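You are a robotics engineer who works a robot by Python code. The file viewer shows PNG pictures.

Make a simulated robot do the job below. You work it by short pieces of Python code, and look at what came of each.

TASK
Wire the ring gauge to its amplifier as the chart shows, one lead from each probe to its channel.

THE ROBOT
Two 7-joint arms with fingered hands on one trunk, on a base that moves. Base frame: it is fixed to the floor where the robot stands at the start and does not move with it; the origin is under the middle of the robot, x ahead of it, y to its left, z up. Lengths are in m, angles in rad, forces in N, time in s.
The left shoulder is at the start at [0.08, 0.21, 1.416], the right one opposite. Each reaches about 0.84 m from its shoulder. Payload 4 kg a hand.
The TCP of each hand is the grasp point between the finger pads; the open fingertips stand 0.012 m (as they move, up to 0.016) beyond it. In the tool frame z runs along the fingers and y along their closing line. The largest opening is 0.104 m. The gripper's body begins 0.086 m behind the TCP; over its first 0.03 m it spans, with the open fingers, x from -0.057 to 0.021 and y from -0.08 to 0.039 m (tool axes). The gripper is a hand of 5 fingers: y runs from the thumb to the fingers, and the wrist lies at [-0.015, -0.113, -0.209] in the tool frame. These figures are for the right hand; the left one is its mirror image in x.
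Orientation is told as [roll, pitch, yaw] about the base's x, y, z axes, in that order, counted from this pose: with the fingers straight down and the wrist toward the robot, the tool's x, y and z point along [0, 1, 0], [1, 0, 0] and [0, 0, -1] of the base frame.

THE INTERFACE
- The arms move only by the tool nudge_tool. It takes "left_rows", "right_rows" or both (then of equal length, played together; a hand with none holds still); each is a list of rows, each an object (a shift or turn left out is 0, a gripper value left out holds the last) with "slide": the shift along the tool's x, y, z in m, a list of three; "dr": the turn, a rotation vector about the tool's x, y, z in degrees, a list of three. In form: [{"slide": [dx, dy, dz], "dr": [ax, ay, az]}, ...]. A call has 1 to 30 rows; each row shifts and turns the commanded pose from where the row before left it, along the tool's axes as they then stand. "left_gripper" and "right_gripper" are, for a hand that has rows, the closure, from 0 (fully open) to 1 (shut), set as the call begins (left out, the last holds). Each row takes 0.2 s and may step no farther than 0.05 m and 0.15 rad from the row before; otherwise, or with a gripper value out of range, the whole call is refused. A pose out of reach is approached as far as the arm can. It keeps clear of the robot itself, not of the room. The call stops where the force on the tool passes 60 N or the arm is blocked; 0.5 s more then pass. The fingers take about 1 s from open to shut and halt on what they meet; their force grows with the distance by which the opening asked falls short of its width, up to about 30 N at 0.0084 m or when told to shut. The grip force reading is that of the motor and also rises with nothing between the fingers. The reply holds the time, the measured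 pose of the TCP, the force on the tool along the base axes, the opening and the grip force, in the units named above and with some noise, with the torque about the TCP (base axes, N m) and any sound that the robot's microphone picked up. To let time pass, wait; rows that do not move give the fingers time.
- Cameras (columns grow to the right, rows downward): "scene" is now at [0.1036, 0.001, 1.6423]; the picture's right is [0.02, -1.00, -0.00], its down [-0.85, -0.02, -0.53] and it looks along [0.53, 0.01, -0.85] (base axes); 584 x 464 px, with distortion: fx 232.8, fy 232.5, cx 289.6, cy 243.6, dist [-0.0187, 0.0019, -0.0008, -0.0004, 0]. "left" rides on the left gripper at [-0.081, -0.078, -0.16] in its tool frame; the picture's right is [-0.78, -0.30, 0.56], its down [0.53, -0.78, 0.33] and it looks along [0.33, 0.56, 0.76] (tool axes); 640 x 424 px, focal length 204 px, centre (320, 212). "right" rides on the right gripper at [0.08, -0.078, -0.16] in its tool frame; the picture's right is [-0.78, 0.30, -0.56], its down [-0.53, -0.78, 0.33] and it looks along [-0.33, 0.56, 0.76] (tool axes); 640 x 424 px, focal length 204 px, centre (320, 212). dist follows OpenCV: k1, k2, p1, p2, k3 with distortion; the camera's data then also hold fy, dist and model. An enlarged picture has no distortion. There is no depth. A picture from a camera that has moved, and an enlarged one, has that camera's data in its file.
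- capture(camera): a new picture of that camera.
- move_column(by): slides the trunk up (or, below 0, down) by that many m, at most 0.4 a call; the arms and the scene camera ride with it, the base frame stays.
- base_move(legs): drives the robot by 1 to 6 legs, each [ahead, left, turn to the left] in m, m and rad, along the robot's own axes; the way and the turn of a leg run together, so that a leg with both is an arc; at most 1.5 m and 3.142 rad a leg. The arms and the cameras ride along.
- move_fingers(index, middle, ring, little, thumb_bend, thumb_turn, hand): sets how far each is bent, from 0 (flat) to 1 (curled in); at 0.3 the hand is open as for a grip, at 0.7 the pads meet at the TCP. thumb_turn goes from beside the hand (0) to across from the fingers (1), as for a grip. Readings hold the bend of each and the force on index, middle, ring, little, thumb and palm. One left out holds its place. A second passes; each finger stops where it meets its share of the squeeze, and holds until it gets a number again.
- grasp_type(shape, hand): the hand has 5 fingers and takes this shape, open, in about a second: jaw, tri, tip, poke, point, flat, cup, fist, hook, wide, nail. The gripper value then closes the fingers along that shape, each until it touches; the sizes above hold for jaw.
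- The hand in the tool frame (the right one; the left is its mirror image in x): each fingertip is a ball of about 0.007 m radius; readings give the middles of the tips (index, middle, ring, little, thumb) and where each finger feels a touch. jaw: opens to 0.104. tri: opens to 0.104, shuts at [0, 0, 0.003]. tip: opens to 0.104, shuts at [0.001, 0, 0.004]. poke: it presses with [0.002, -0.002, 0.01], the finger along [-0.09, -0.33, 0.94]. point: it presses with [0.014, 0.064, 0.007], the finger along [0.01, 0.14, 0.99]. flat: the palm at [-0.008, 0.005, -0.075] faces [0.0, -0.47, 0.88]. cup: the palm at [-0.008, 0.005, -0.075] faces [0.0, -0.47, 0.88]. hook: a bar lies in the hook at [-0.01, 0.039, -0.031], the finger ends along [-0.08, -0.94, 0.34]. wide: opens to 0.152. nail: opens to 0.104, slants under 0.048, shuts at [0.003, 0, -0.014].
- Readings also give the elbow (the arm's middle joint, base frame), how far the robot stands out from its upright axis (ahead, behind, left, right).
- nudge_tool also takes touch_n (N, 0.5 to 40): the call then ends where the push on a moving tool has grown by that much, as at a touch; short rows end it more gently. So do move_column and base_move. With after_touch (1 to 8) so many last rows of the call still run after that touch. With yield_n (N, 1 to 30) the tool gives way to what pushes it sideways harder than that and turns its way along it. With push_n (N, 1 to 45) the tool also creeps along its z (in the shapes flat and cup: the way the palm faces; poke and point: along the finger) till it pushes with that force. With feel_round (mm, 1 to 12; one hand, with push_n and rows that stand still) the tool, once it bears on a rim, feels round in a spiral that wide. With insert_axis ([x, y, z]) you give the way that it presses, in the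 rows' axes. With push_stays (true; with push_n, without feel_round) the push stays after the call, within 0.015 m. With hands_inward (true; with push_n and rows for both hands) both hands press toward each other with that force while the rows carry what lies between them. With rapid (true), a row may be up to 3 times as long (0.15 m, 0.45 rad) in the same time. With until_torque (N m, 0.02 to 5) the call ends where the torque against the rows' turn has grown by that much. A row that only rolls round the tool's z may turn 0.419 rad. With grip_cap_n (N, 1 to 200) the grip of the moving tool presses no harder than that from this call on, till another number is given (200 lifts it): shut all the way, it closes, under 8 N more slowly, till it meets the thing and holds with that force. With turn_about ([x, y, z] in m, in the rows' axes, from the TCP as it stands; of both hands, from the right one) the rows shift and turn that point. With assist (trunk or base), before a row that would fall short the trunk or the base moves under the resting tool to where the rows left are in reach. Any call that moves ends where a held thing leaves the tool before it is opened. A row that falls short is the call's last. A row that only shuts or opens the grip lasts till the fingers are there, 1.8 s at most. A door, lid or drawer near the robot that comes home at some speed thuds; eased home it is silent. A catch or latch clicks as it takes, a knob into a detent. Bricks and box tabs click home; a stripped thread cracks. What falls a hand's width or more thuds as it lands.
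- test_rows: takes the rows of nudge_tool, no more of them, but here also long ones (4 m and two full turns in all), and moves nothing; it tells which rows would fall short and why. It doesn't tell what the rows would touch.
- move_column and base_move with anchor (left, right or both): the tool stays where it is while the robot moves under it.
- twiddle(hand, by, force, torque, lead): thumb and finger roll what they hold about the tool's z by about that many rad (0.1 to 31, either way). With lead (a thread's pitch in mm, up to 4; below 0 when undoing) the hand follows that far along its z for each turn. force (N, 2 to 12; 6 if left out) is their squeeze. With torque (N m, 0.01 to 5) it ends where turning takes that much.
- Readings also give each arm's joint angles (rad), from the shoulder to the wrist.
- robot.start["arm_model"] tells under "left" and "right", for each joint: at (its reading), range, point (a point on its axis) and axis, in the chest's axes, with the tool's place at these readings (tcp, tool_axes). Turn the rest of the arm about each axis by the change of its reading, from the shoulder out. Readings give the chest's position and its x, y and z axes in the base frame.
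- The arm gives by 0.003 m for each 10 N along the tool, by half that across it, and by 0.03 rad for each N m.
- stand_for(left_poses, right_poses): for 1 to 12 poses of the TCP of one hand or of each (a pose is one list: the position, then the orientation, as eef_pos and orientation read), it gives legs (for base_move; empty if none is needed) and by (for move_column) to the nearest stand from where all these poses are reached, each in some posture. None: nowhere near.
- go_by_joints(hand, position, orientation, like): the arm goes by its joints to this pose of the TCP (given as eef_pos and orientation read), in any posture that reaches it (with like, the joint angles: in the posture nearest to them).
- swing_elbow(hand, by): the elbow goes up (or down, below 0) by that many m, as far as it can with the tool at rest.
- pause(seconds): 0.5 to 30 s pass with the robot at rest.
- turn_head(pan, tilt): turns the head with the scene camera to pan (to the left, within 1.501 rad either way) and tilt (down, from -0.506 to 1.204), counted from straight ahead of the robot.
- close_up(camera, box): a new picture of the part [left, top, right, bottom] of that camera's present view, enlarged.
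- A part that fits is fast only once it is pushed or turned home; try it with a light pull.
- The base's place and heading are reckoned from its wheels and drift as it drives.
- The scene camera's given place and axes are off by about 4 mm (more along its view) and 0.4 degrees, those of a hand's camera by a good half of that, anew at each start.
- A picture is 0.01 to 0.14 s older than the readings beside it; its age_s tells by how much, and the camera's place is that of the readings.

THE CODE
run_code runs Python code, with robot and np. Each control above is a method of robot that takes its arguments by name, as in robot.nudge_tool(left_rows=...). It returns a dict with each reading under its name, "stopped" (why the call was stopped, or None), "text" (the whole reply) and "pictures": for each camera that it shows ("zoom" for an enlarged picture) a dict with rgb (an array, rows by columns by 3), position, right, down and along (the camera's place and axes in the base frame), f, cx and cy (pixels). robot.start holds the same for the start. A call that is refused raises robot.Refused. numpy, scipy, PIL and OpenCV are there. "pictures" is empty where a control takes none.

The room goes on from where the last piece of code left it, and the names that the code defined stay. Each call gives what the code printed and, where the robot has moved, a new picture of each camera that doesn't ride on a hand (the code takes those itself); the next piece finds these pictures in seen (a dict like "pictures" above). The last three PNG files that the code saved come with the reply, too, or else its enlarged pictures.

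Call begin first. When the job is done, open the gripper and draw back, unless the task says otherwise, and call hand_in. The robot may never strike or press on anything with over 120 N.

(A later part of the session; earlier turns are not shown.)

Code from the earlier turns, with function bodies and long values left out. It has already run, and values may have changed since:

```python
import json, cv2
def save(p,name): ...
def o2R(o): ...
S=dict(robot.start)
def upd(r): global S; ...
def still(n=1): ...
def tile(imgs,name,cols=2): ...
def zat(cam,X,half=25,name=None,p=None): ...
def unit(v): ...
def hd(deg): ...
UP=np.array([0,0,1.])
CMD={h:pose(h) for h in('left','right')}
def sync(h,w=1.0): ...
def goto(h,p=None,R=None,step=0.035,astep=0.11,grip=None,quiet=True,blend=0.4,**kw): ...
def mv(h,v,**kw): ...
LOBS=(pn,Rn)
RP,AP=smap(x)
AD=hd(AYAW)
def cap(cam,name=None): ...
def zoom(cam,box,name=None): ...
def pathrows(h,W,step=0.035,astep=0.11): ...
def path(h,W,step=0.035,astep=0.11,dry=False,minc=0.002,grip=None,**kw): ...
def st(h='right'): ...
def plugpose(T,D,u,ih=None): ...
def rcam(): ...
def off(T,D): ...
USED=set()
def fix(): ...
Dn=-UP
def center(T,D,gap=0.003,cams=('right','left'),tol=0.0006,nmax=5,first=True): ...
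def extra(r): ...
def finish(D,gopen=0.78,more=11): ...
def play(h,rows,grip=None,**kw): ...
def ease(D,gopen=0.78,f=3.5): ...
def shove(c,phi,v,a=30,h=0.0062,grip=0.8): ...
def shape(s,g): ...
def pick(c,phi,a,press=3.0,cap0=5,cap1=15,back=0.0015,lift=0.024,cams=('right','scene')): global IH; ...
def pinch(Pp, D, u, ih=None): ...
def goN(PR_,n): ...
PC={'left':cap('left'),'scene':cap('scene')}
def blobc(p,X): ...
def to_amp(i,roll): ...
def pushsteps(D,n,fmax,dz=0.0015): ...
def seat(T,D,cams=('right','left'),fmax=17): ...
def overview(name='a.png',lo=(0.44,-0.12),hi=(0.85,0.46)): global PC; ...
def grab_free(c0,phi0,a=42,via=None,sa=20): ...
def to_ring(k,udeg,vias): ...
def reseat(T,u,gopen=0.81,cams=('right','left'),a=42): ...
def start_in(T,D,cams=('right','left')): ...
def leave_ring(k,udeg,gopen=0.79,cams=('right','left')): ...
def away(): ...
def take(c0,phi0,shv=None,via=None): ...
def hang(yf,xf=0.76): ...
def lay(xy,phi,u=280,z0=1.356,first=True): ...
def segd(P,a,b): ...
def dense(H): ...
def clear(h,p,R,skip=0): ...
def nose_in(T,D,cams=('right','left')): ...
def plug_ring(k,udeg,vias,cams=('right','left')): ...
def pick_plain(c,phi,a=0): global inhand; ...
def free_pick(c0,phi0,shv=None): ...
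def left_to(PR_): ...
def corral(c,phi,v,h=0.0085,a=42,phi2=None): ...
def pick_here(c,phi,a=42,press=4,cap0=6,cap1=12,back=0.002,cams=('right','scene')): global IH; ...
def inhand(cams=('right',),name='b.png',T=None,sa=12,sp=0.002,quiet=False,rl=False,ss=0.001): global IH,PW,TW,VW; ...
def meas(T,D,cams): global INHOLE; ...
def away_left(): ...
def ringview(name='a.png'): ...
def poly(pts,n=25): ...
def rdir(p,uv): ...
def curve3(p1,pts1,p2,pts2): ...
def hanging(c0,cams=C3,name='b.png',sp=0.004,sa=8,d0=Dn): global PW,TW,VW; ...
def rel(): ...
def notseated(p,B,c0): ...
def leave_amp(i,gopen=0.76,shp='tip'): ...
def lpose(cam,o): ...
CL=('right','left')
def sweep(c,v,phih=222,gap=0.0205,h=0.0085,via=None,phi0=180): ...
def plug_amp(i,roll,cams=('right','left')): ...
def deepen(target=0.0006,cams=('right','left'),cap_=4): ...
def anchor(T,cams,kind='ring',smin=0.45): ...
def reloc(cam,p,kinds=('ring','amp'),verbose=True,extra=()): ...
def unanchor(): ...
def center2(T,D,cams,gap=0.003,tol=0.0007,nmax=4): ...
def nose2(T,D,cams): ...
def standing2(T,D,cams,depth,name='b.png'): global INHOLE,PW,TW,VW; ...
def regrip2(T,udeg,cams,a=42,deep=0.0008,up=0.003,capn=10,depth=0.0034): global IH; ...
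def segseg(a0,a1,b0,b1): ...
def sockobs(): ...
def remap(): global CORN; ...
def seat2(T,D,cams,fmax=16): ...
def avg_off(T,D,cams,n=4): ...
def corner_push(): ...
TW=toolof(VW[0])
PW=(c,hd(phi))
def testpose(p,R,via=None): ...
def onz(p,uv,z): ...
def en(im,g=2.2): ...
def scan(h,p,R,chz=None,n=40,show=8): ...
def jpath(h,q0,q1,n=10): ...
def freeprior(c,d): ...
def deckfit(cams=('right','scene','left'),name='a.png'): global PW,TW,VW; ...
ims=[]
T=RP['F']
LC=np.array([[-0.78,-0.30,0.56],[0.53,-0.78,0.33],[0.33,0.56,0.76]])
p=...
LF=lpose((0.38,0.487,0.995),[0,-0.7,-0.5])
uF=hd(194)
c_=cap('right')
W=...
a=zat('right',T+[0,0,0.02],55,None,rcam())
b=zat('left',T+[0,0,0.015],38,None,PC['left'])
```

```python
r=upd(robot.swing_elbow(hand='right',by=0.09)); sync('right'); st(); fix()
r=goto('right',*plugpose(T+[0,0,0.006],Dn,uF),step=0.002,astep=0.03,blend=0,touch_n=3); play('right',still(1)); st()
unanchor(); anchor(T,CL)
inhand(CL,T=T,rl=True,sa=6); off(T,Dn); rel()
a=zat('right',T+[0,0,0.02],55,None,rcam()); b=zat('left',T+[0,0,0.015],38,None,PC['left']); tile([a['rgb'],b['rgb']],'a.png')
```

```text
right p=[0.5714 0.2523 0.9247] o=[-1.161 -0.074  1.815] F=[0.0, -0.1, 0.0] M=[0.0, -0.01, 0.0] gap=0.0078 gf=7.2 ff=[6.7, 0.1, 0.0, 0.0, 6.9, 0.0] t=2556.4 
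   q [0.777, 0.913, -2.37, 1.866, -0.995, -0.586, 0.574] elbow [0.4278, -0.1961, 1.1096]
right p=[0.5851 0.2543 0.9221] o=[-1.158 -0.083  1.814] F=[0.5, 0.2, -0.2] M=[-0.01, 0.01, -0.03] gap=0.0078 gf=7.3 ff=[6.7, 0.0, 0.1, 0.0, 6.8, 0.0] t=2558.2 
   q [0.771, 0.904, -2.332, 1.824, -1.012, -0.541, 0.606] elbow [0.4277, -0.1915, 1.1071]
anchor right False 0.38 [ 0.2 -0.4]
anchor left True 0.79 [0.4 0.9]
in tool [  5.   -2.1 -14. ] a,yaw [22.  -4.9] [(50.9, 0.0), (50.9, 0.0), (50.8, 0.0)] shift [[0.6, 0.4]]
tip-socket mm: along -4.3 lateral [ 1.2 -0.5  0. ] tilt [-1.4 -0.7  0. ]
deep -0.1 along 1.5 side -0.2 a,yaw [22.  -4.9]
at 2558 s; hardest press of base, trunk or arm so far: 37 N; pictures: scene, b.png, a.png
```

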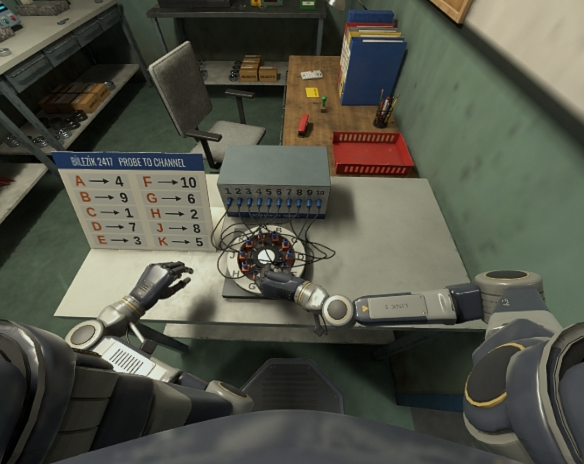

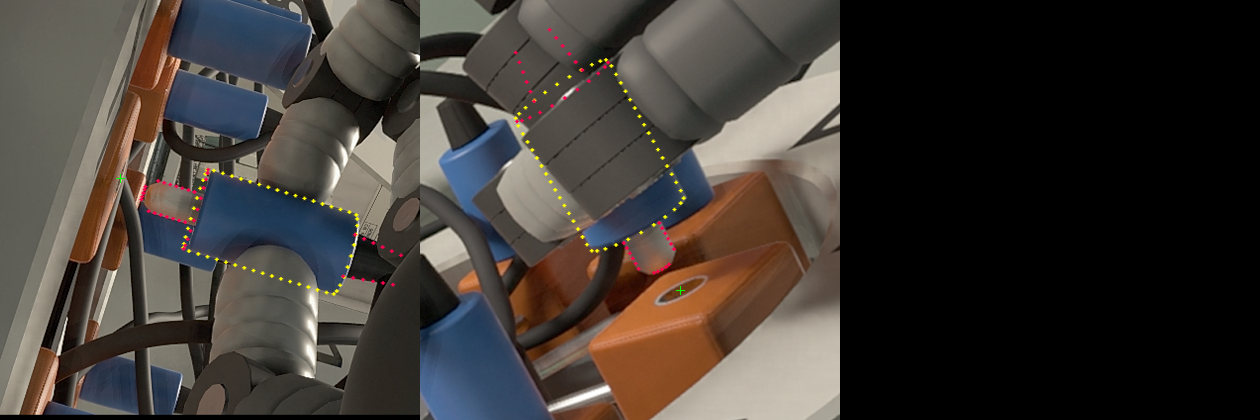

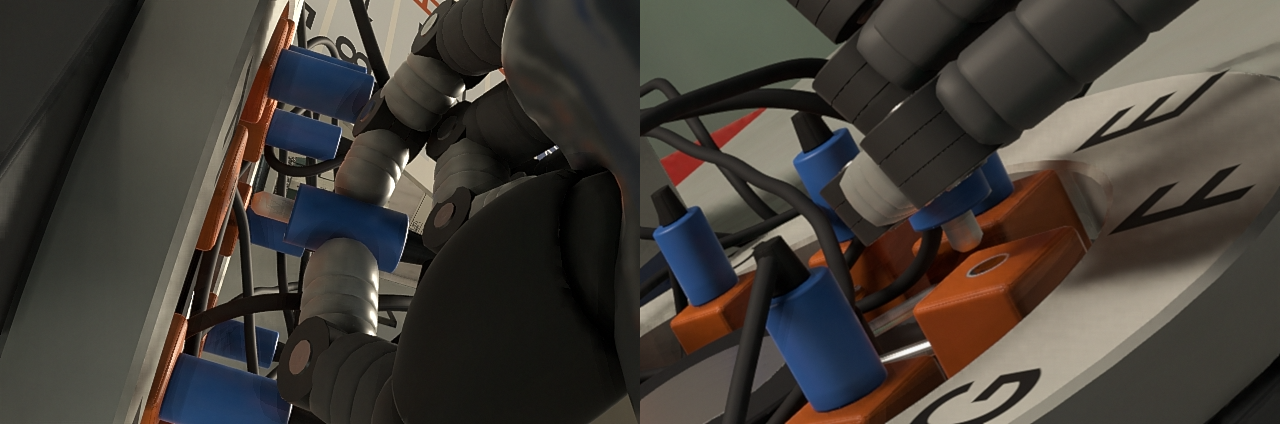

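```python
ok=center(T,Dn,cams=CL,first=False); print(ok)
e=avg_off(T,Dn,CL,3); lat=e-Dn*(e@Dn); print(e*1000)
if np.linalg.norm(lat)<0.0012:
    if np.linalg.norm(lat)>0.0005: mv('right',-0.7*lat,blend=0)
    r=mv('right',Dn*(0.003-e@Dn),step=0.001,touch_n=3.5,blend=0,grip=1.0,grip_cap_n=18); print(S['right_contact_force'],S['right_finger forces'])
    print(meas(T,Dn,CL))
a=zat('right',T+[0,0,0.02],55,None,rcam()); b=zat('left',T+[0,0,0.015],38,None,PC['left']); tile([a['rgb'],b['rgb']],'a.png')
```

```text
tip-socket mm: along -4.3 lateral [ 1.2 -0.5  0. ] tilt [-1.4 -0.7  0. ]
tip-socket mm: along -4.9 lateral [-0.7  1.   0. ] tilt [-0.9 -0.7  0. ]
tip-socket mm: along -1.6 lateral [-0.1  0.1  0. ] tilt [-1.1 -0.3  0. ]
True
[[0.1, 0.0, 1.6], [0.1, 0.0, 1.6], [0.2, 0.0, 1.6]]
[0.1264 0.0188 1.5758]
[-1.4, 0.7, 1.8] [11.0, 0.0, 0.1, 0.0, 9.9, 0.0]
tip-socket mm: along 2.2 lateral [-0.1  0.   0. ] tilt [-2.1  2.8  0. ]
(np.float64(0.002153701857918966), np.float64(3.4406471190087107), np.float64(-0.0008484119268131873), np.float64(6.80056226221097e-05))
at 2562 s; hardest press of base, trunk or arm so far: 37 N; pictures: scene, b.png, a.png
```

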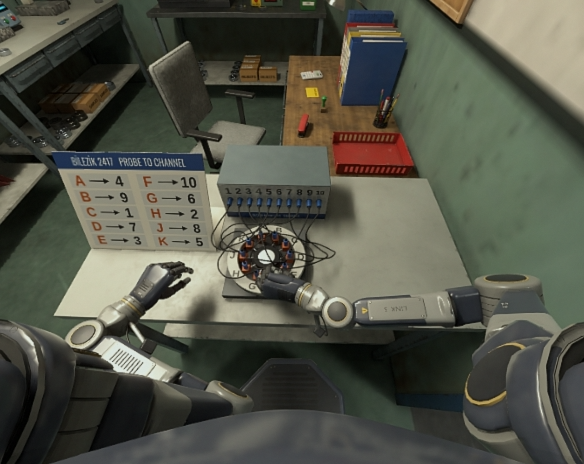

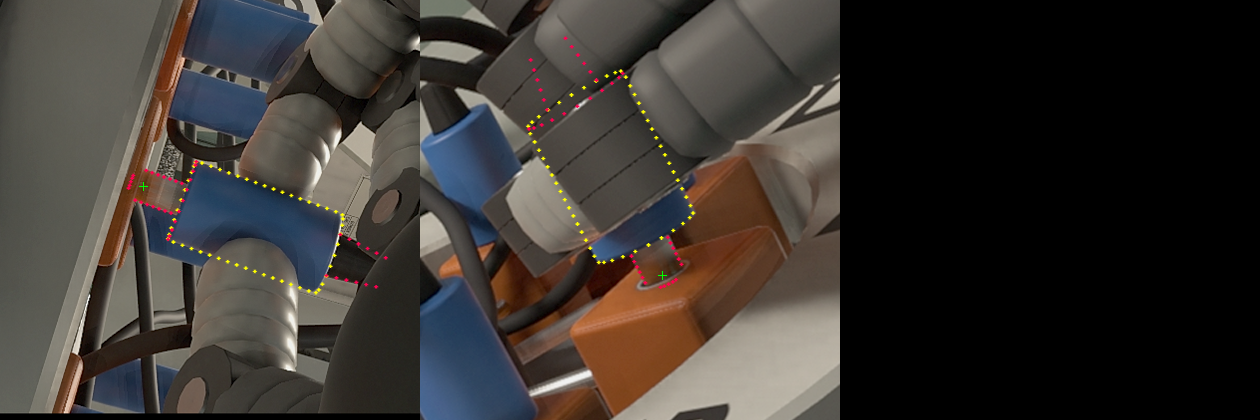

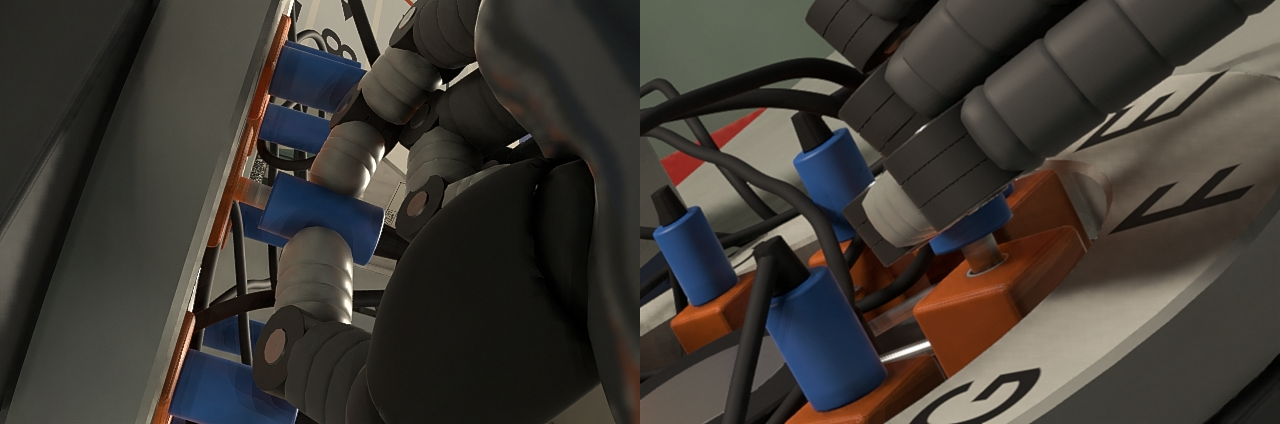

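```python
ok=seat2(T,Dn,CL); print(ok,S['right_contact_force'],S['right_finger forces'],S['right_finger_gap'])
a=zat('right',T+[0,0,0.02],55,None,rcam()); b=zat('left',T+[0,0,0.015],38,None,PC['left']); tile([a['rgb'],b['rgb']],'a.png')
```

```text
tip-socket mm: along 2.0 lateral [-0.1  0.1  0. ] tilt [-1.7  3.3  0. ]
   deep -0.7 along -0.1
  push [(4.0, 0.2, 16.6), (5.2, 0.6, 16.8)]
tip-socket mm: along 4.1 lateral [0.1 0.  0. ] tilt [-2.5  2.6  0. ]
   deep 0.3 along 0.0
  push [(6.4, 0.4, 16.6), (7.4, 1.4, 16.7)]
tip-socket mm: along 4.3 lateral [ 0.3 -0.2  0. ] tilt [-2.1  0.4  0. ]
   deep -0.1 along -0.7
  push [(8.0, 1.7, 16.9), (8.8, 0.3, 17.5)]
tip-socket mm: along 4.8 lateral [ 0.4 -0.5  0. ] tilt [-1.5 -0.1  0. ]
   deep -0.6 along -0.1
  push [(10.0, 1.3, 16.6), (8.0, 0.2, 16.9)]
tip-socket mm: along 7.1 lateral [-0.  -0.4  0. ] tilt [-2.1 -0.2  0. ]
   deep -0.4 along -0.3
  push [(9.6, 1.1, 17.2), {'heard': 'snap'}]
  push [(11.8, 0.7, 16.8), (13.2, 3.5, 17.1)]
tip-socket mm: along 10.5 lateral [ 0.2 -0.7  0. ] tilt [-0.7 -0.3  0. ]
snapped 0.010539567407748973
True [-2.4, -2.5, 13.2] [17.1, 0.0, 0.1, 0.1, 19.2, 0.0] 0.0067
at 2570 s; hardest press of base, trunk or arm so far: 37 N; pictures: scene, b.png, a.png
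```

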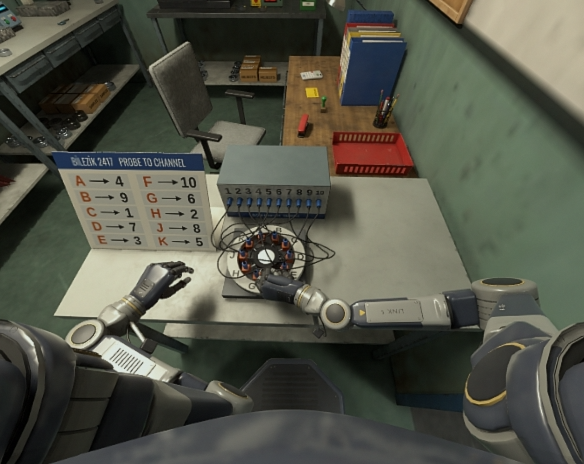

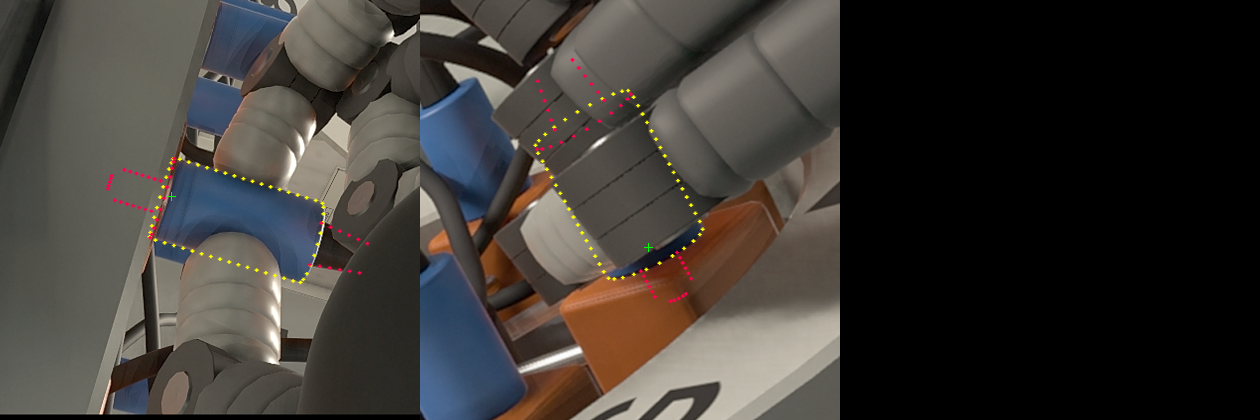

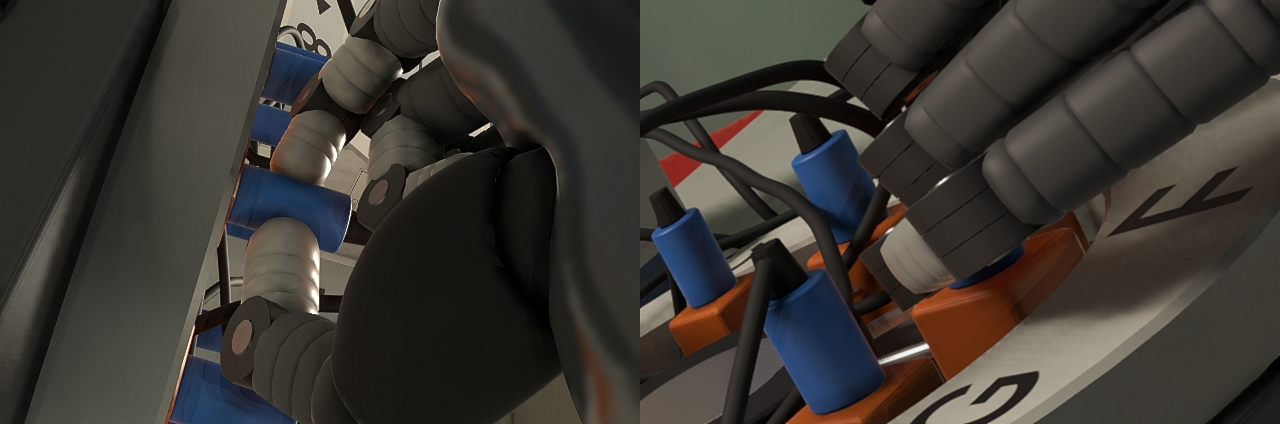

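```python
ease(Dn,0.83); unanchor(); P,R=CMD['right']; print(S['right_finger_gap'],S['right_finger forces'])
path('right',[(P+uF*0.012+[0,0,0.004],R),(P+uF*0.028+[0,0,0.014],R)],step=0.004,minc=-0.02,touch_n=5); print(S['right_contact_force'])
USED.add('F')
a=zat('right',T+[0,0,0.02],55,None,rcam()); b=zat('left',T+[0,0,0.015],38,None,PC['left']); tile([a['rgb'],b['rgb']],'a.png')
```

```text
ease [13.2, 10.8, 7.5, 3.9, -1.1] open F [0.3, -0.5, 0.1] {}
0.018 [0.0, 0.0, 0.0, 0.0, 0.0, 0.0]
[-0.1, -0.2, -0.1]
at 2577 s; hardest press of base, trunk or arm so far: 37 N; pictures: scene, a.png
```

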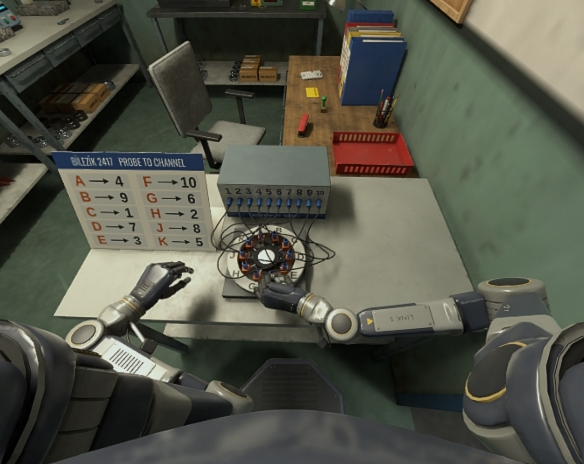

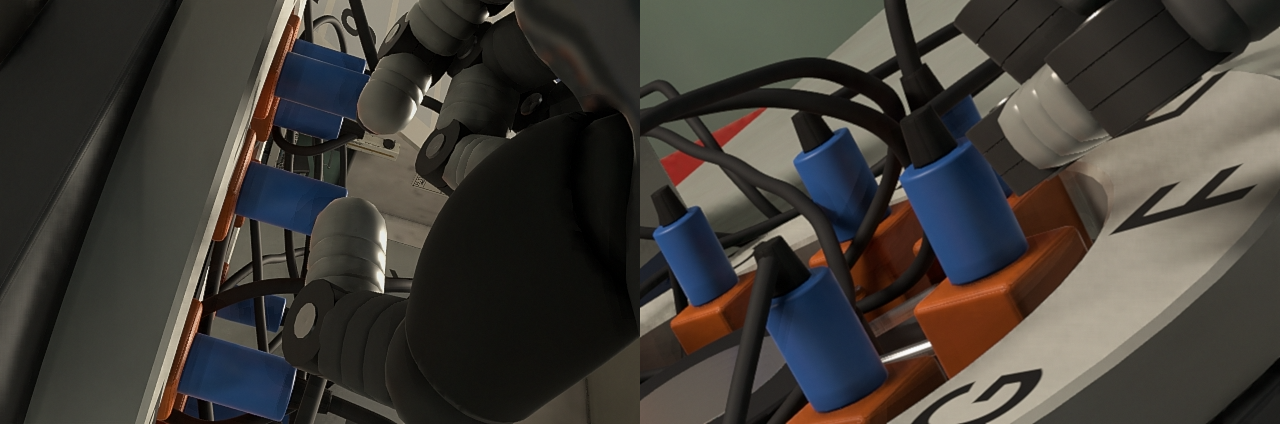

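```python
P,R=CMD['right']
path('right',[(P+hd(185)*0.035+[0,0,0.008],R)],step=0.006,minc=-0.02,touch_n=5); print(S['right_contact_force'])
a=zoom('scene',[225,215,365,326]); b=zat('left',T+[-0.02,-0.03,0.015],60,None,PC['left']); c_=cap('right'); tile([a['rgb'],b['rgb'],c_['rgb']],'a.png')
```

```text
[1.0, 0.0, 0.2]
at 2578 s; hardest press of base, trunk or arm so far: 37 N; pictures: scene, a.png
```

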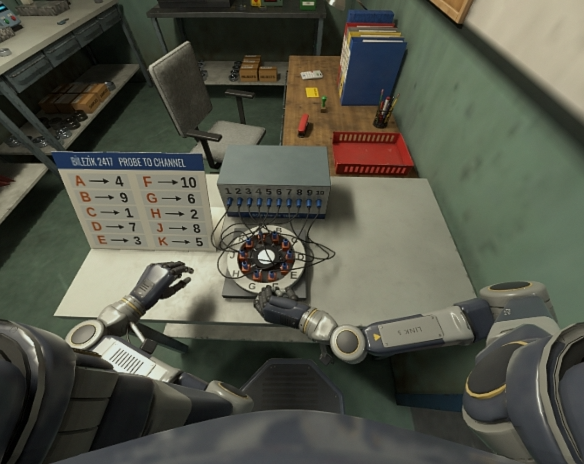

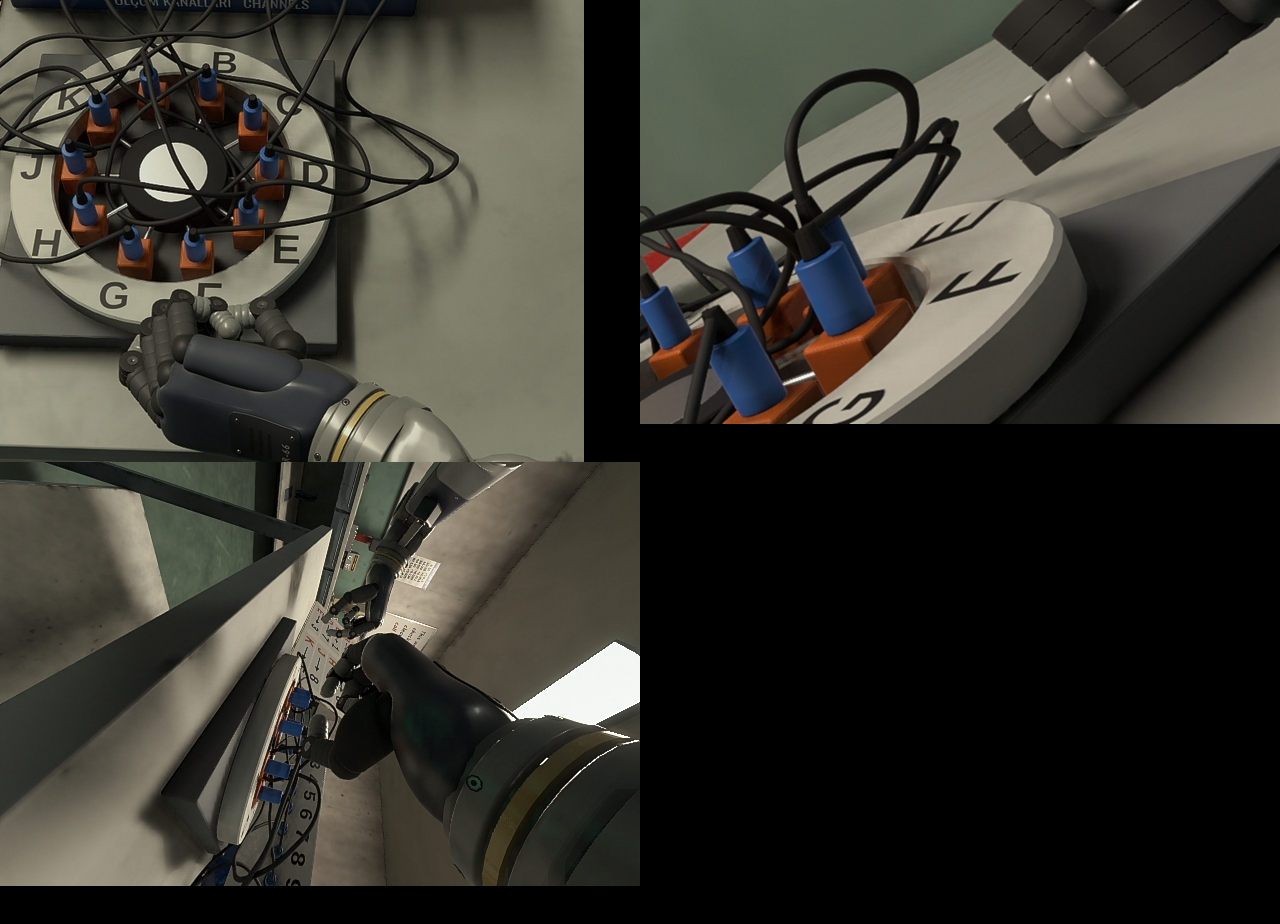

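```python
def rpose(cam,o):
    R=o2R(o); return np.array(cam)-R@np.array([0.08,-0.078,-0.16]),R
P,R=CMD['right']
path('right',[(P+[0.0,-0.01,0.06],R),(P+[0.05,-0.06,0.15],R),([0.63,0.12,1.10],[0,0,1.0])],step=0.025); st()
W=[([0.74,0.16,1.10],[0,0,0.2]),rpose([0.808,0.365,1.22],[0,0,-0.2])]
print(path('right',W,dry=True)); path('right',W,step=0.025); st()
p=cap('right'); print(p['position'])
ims=[zat('right',AP[i]-AD*0.01,22,None,p)['rgb'] for i in (1,2,3,4)]; tile(ims,'a.png')
```

```text
right hand would fall short: row 14 (row 14: the arm would meet the robot's body; short by 0.006 m and 0.105 rad; another posture of the arm reaches the last pose; with assist the robot looks for a place from which the rows are in reach) {'table': 0.072, 'chart': 0.235, 'wall': 0.352, 'ring': 0.027, 'cab': 0.243, 'chart2': 0.264, 'chart3': 0.276, 'under': 0.098, 'amp': 0.194, 'plugs': 0.05}
Traceback (most recent call last):
  File "code345", line 4, in <module>
    path('right',[(P+[0.0,-0.01,0.06],R),(P+[0.05,-0.06,0.15],R),([0.63,0.12,1.10],[0,0,1.0])],step=0.025); st()
    ~~~~^^^^^^^^^^^^^^^^^^^^^^^^^^^^^^^^^^^^^^^^^^^^^^^^^^^^^^^^^^^^^^^^^^^^^^^^^^^^^^^^^^^^^^^^^^^^^^^^^^
  File "code25", line 46, in path
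    raise RuntimeError('path not safe')
RuntimeError: path not safe
at 2578 s; hardest press of base, trunk or arm so far: 37 N; pictures: scene
```

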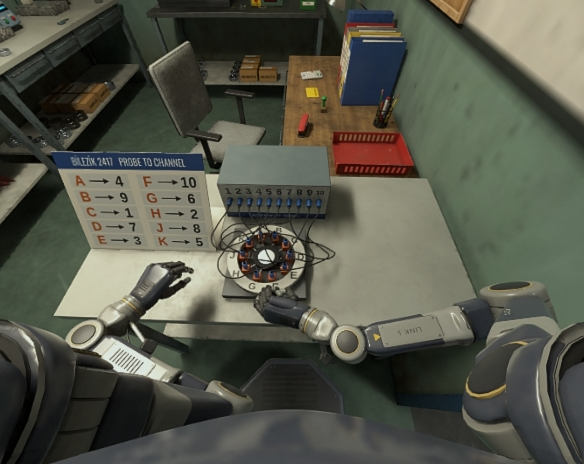

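```python
P,R=CMD['right']
path('right',[(P+[0.0,-0.01,0.05],R),(P+[0.06,-0.04,0.12],R),([0.66,0.12,1.10],R)],step=0.025); st()
c1=[[([0.70,0.10,1.09],[-0.3,0,1.3]),([0.72,0.12,1.09],[0,0,0.7]),([0.76,0.16,1.09],[0,0,0.2]),rpose([0.808,0.365,1.22],[0,0,-0.2])]]
for w in c1: print(path('right',w,dry=True))
```

```text
right p=[0.6622 0.1211 1.0984] o=[-1.159 -0.081  1.815] F=[0.9, 0.4, 0.5] M=[-0.03, 0.02, -0.02] gap=0.0183 gf=0.1 ff=[0.0, 0.0, 0.0, 0.1, 0.0, 0.0] t=2582.0 
   q [1.155, 1.497, -1.946, 2.098, -0.55, -0.037, 0.62] elbow [0.3649, -0.2939, 1.2663]
every row is in reach {'table': 0.206, 'chart': 0.195, 'wall': 0.294, 'ring': 0.188, 'cab': 0.237, 'chart2': 0.154, 'chart3': 0.085, 'under': 0.236, 'amp': 0.055, 'plugs': 0.119}
True
at 2582 s; hardest press of base, trunk or arm so far: 37 N; pictures: scene
```

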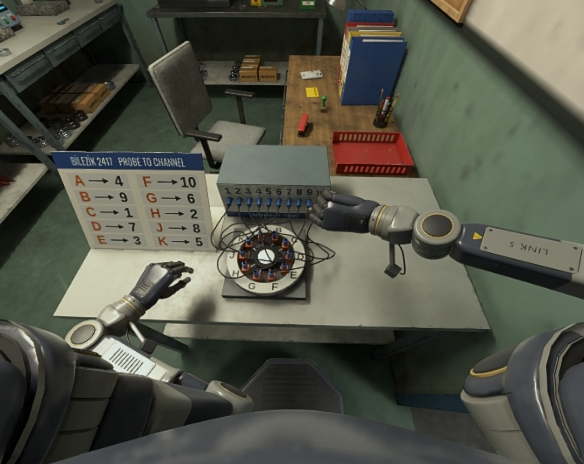

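```python
path('right',c1[0],step=0.025,astep=0.09); st()
p=cap('right'); print(p['position'])
ims=[zat('right',AP[i]-AD*0.01,20,None,p)['rgb'] for i in (1,2,3,4)]; tile(ims,'a.png'); save(p,'b.png')
```

```text
right p=[0.8679 0.2728 1.0621] o=[-0.001 -0.003 -0.192] F=[-0.7, -0.4, 0.2] M=[-0.01, 0.01, 0.01] gap=0.0183 gf=0.1 ff=[0.0, 0.0, 0.0, 0.0, 0.0, 0.0] t=2592.2 
   q [-0.271, 1.562, -1.573, 0.545, 0.997, -1.234, 1.105] elbow [0.5569, 0.0516, 1.2748]
[0.805  0.3657 1.2206]
at 2592 s; hardest press of base, trunk or arm so far: 37 N; pictures: scene, a.png, b.png
```

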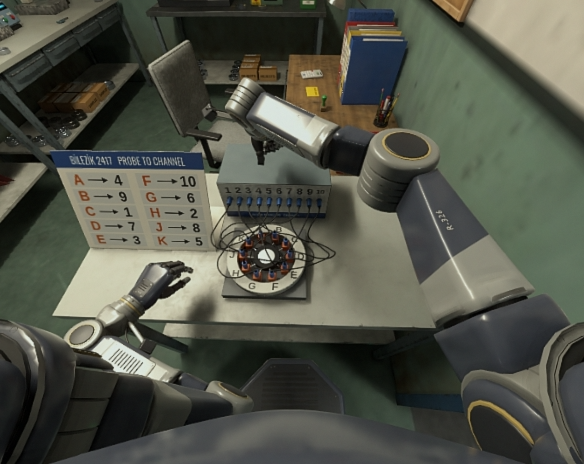

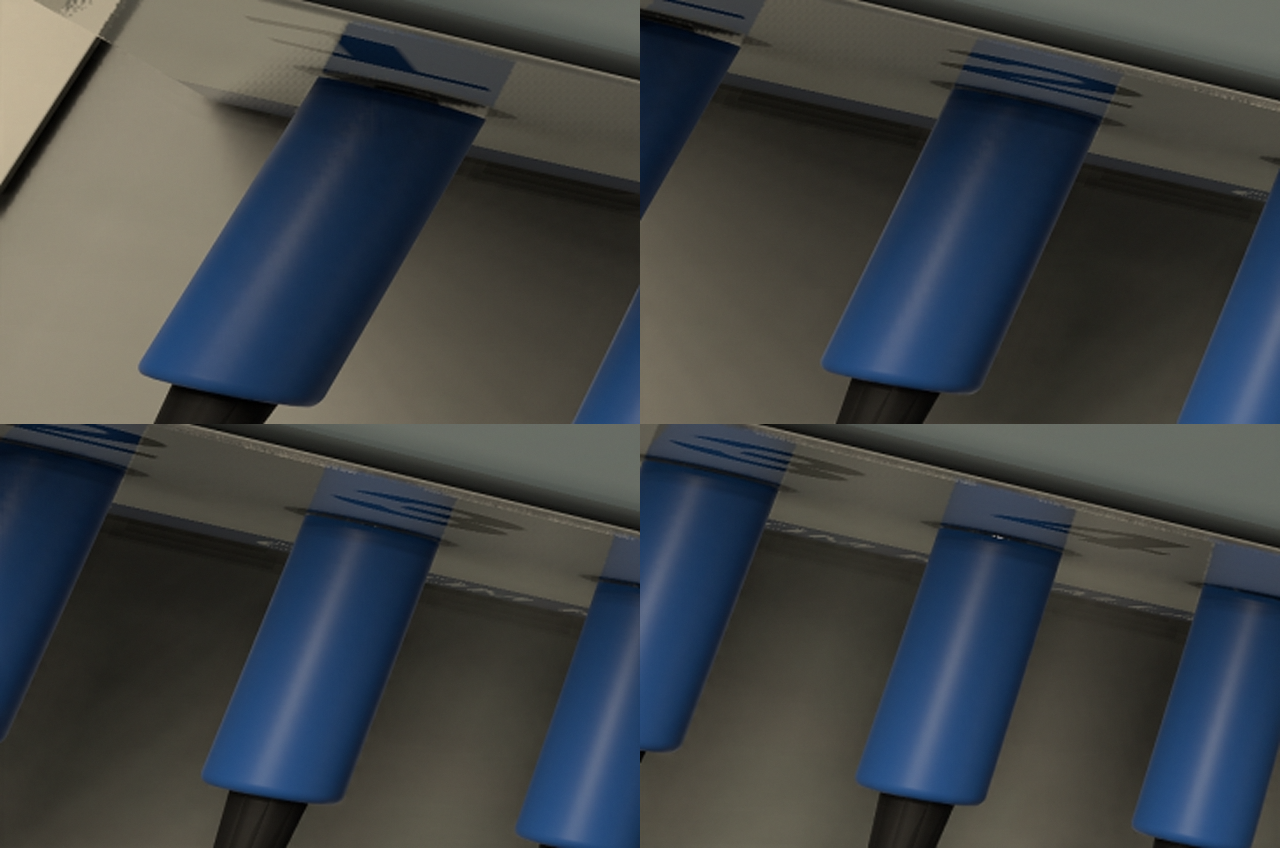

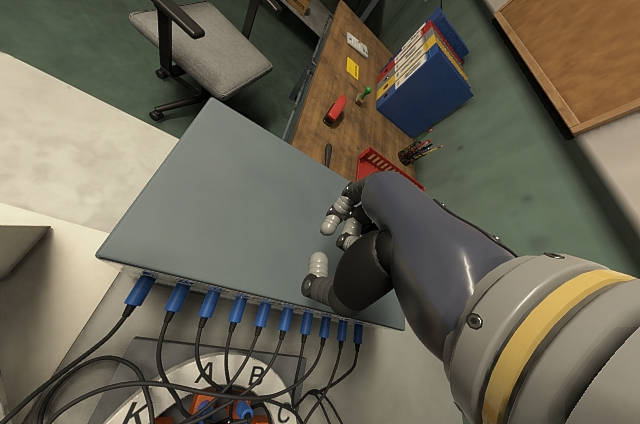

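```python
PC['scene']=cap('scene')
standing2(AP[1],AD,('right','scene'),0.0085,name='b.png'); P1=PW
ims=[zat('right',AP[i]-AD*0.01,13,None,p)['rgb'][::2,::2] for i in (5,6,7,8,9,10)]; tile([cv2.resize(i,None,fx=1.3,fy=1.3) for i in ims],'a.png',3)
```

```text
tip-socket mm: along 10.1 lateral [-0.  -1.3  0.5] tilt [-0.1 -2.3  3.4]
at 2592 s; hardest press of base, trunk or arm so far: 37 N; pictures: b.png, a.png
```

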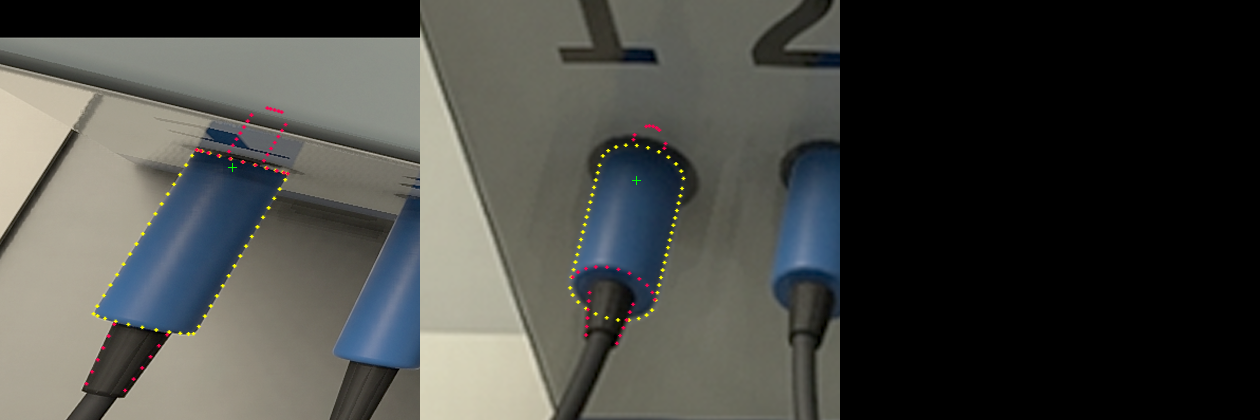

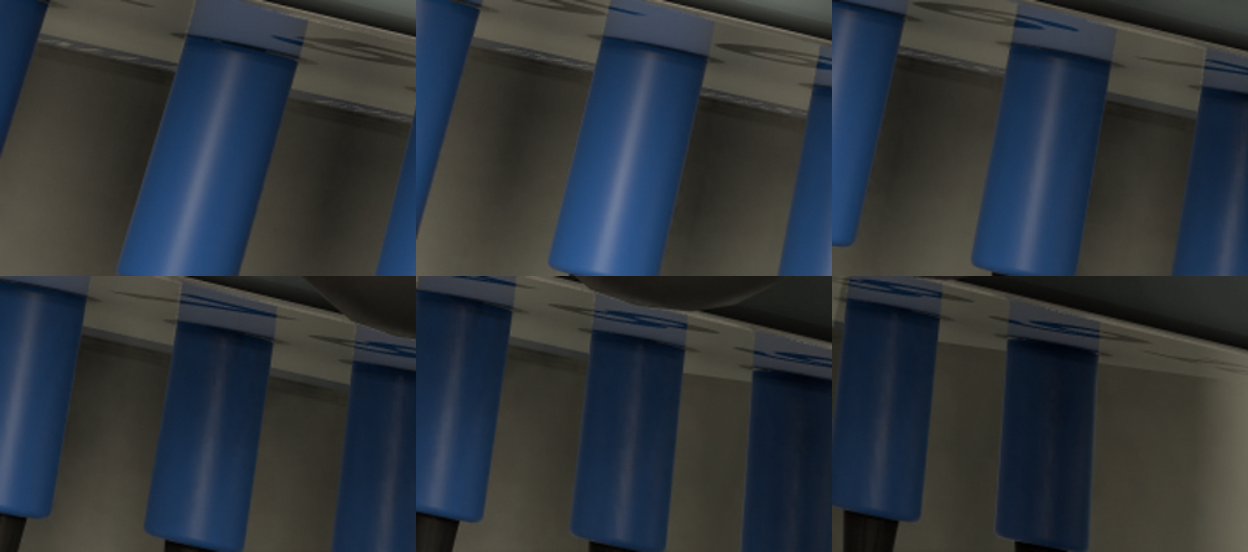

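```python
print(P1)
path('right',[([0.73,0.30,1.12],[0,0,0.1])],step=0.025)
r=upd(robot.grasp_type(shape='point',hand='right')); sync('right'); print(S['right_fingertips'],S['right_bend'])
ti=np.array(S['right_fingertips'][0]); RPt=o2R([0,0.05,0.15])
c,d=P1; upv=unit(UP-d*d[2]); ball=c-d*(0.01295+0.0061)+upv*0.0108; print(ball)
pre=ball-AD*0.008
for t in S['right_fingertips']: print((pre-RPt@ti+RPt@np.array(t)).round(3))
W=[(pre+[0,-0.005,0.09]-RPt@ti,RPt),(pre+[0,0,0.035]-RPt@ti,RPt)]
print(path('right',W+[(pre-RPt@ti,RPt),(ball+AD*0.004-RPt@ti,RPt)],dry=True))
path('right',W,step=0.015); st()
left_to(LOBS); PC['scene']=cap('scene')
a=zat('left',ball+[-0.03,0,0.02],70,None,PC['left']); b=cap('right'); c_=zat('scene',ball,60,None,PC['scene']); tile([a['rgb'],b['rgb'],c_['rgb']],'a.png')
```

```text
(array([0.8097, 0.3943, 0.9447]), array([ 0.9963, -0.0628,  0.0586]))
[[0.0148, 0.0628, -0.0005], [-0.0101, -0.0073, -0.0553], [-0.0245, -0.0107, -0.0597], [-0.0369, -0.0091, -0.0615], [0.0178, 0.0327, -0.0263]] [0.28, 0.98, 0.98, 0.96, 1.0, 0.58]
[0.7901 0.3955 0.9543]
[0.782 0.396 0.954]
[0.719 0.361 1.013]
[0.718 0.346 1.017]
[0.722 0.334 1.019]
[0.753 0.394 0.982]
every row is in reach {'table': 0.095, 'chart': 0.052, 'wall': 0.61, 'ring': 0.05, 'cab': 0.488, 'chart2': 0.041, 'chart3': 0.037, 'under': 0.125, 'amp': 0.037, 'plugs': 0.02}
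True
right p=[0.7221 0.3711 0.9899] o=[-0.001  0.048  0.151] F=[0.6, -0.3, -1.0] M=[-0.01, 0.03, 0.02] gap=0.0961 gf=0.0 ff=[0.1, 0.1, 0.0, 0.1, 0.0, 0.0] t=2598.5 
   q [-0.269, 1.449, -1.656, 1.018, 0.932, -1.216, 1.283] elbow [0.5555, 0.0487, 1.2476]
at 2600 s; hardest press of base, trunk or arm so far: 37 N; pictures: scene, a.png
```

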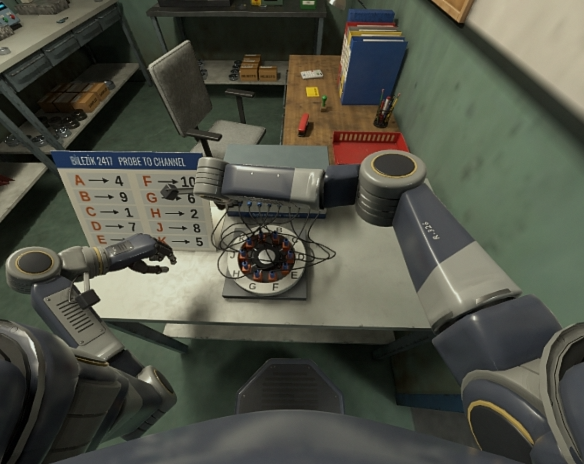

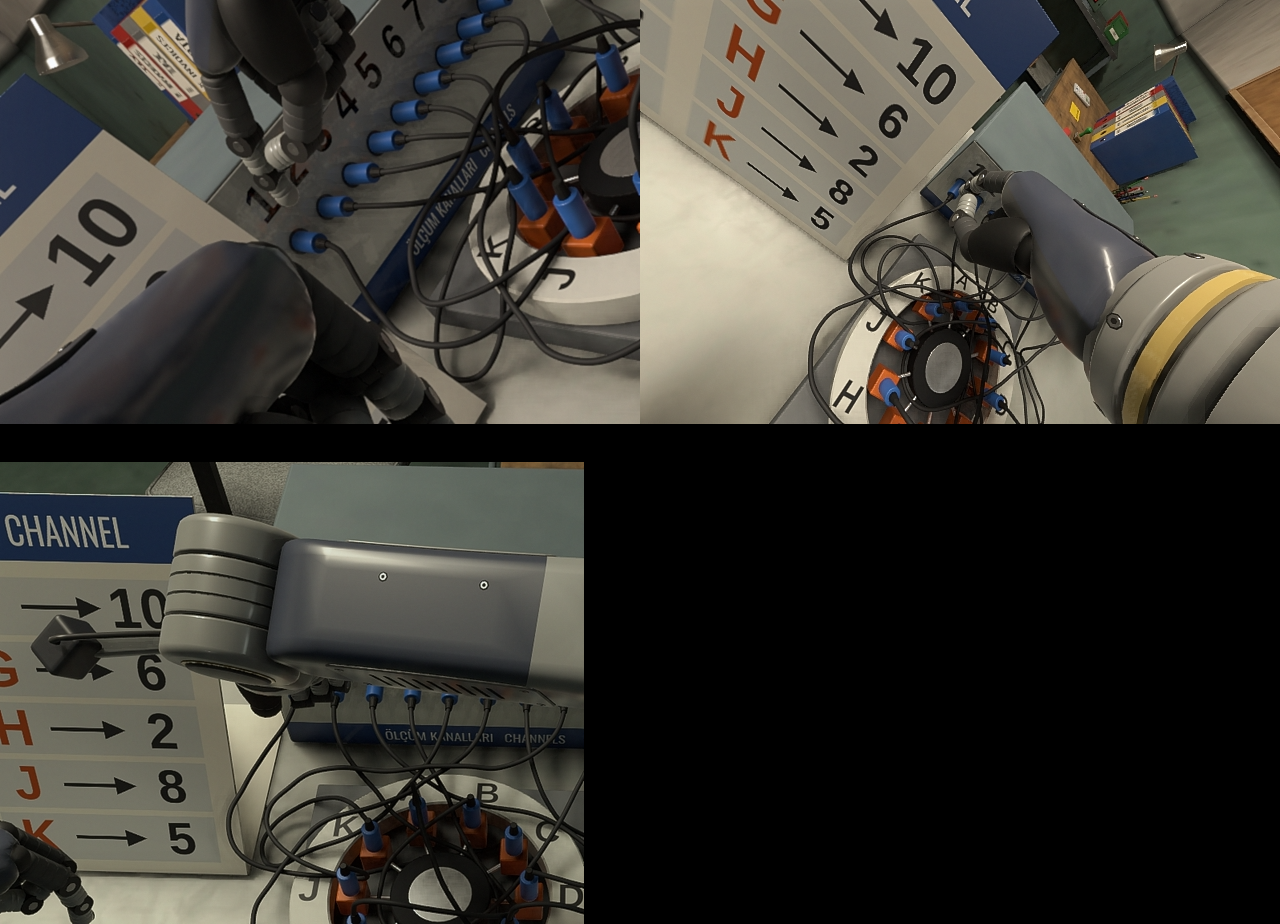

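```python
fix(); goto('right',pre+[0,0,0.012]-RPt@ti,RPt,step=0.006,blend=0,touch_n=3); play('right',still(1)); fix()
e=pre+[0,0,0.001]-(CMD['right'][0]+CMD['right'][1]@ti); mv('right',e,step=0.002,blend=0,touch_n=2); play('right',still(1)); fix(); print(S['right_contact_force'],S['right_finger forces'],CMD['right'][0]+CMD['right'][1]@ti-pre)
a=zat('left',ball,20,None,PC['left']); b=zat('right',ball,22,None,rcam()); tile([a['rgb'],b['rgb']],'a.png')
```

```text
[0.4, 0.1, 0.0] [0.0, 0.1, 0.0, 0.0, 0.1, 0.0] [0.0006 0.0013 0.0019]
at 2604 s; hardest press of base, trunk or arm so far: 37 N; pictures: scene, a.png
```

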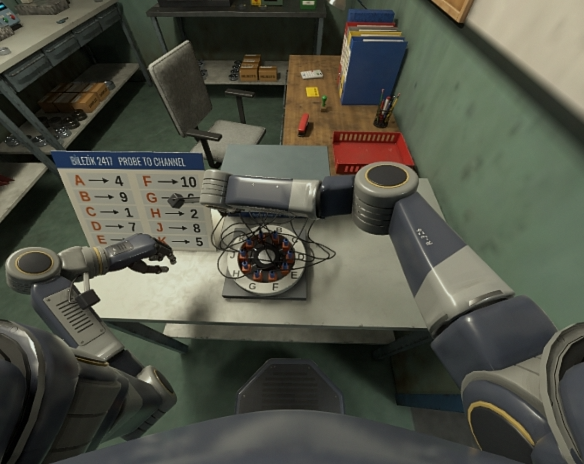

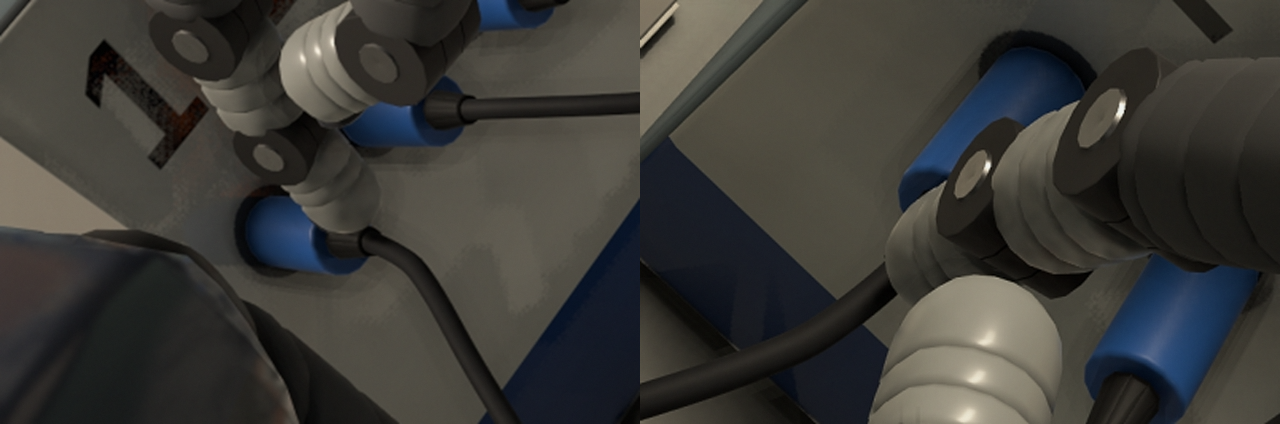

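```python
r=mv('right',[0,-0.001,-0.0015],step=0.0008,blend=0,touch_n=1.5); print(S['right_contact_force'],S['right_finger forces'])
r=mv('right',AD*0.010,step=0.001,blend=0,touch_n=2.5); print(S['right_contact_force'],S['right_finger forces'])
ims=[zat('left',ball,20,None,PC['left'])['rgb'],zat('right',ball,22,None,rcam())['rgb']]
for i in range(9):
    r=mv('right',AD*0.001,step=0.0005,blend=0); F=np.array(S['right_contact_force']); print(F,S['right_finger forces'][0],np.round(S['right_fingertips'][0],4),extra(r))
    if -F@AD>9.5 or abs(F[2])>6 or abs(F[1])>4: break
ims+=[zat('left',ball,20,None,PC['left'])['rgb'],zat('right',ball,22,None,rcam())['rgb']]; tile(ims,'a.png')
```

```text
[0.5, 0.5, -0.8] [0.1, 0.1, 0.1, 0.0, 0.0, 0.1]
[-1.2, 0.2, 0.7] [2.1, 0.1, 0.0, 0.0, 0.0, 0.0]
[-4.6 -0.8 -0.2] 3.4 [0.0135 0.0601 0.0008] {}
[-5.1 -0.8  1.5] 5.0 [0.0128 0.0605 0.0012] {}
[-6.7 -0.4  1.3] 6.7 [0.0128 0.0605 0.0012] {}
[-10.1  -1.6   1.7] 9.6 [0.0135 0.0608 0.0002] {}
at 2611 s; hardest press of base, trunk or arm so far: 37 N; pictures: scene, a.png
```

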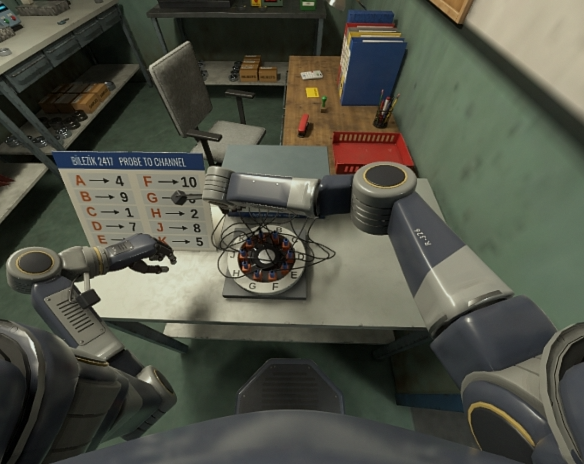

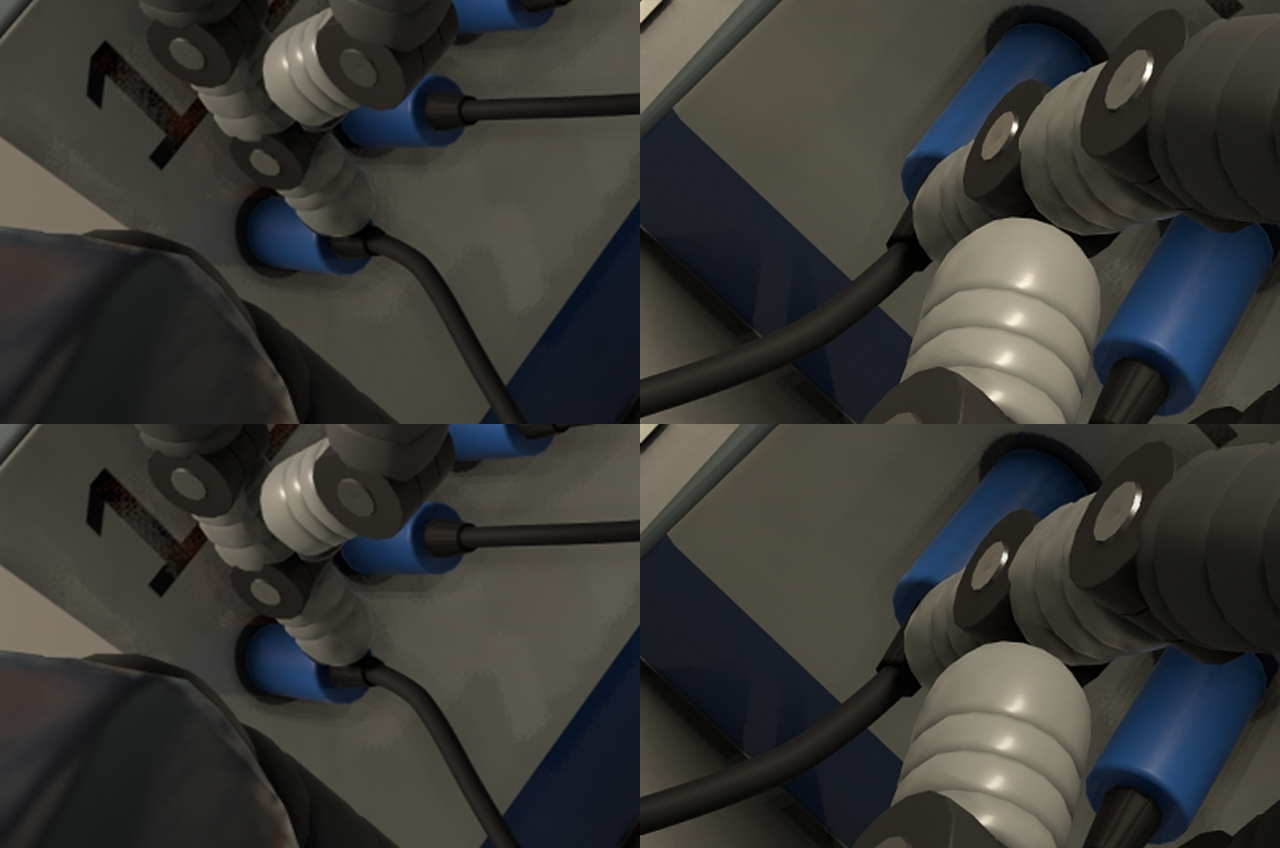

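```python
for i in range(6):
    r=mv('right',AD*0.001,step=0.0005,blend=0); F=np.array(S['right_contact_force']); print(F,S['right_finger forces'][0],extra(r))
    if -F@AD>13.5 or abs(F[2])>6 or abs(F[1])>4: break
play('right',still(2))
mv('right',-AD*0.014+[0,0,0.002],step=0.002,blend=0); print(S['right_contact_force']); mv('right',[0,0,0.05],step=0.01)
path('right',[([0.72,0.32,1.10],[0,0,0.1])],step=0.025)
shape('nail',0.8)
path('right',[([0.80,0.28,1.09],[0,0,-0.1]),rpose([0.810,0.367,1.22],[0,0,-0.2])],step=0.025); play('right',still(2))
p=cap('right'); ims=[zat('right',AP[i]-AD*0.01,20,None,p)['rgb'] for i in (1,2,3,4)]; tile(ims,'a.png')
```

```text
[-9.7 -1.   1.6] 10.3 {}
[-13.1  -2.5   2.6] 12.9 {}
[-13.   -2.9   2.7] 13.7 {}
[-14.9  -2.8   3. ] 16.1 {}
[0.2, 0.3, 0.3]
at 2626 s; hardest press of base, trunk or arm so far: 37 N; pictures: scene, a.png
```

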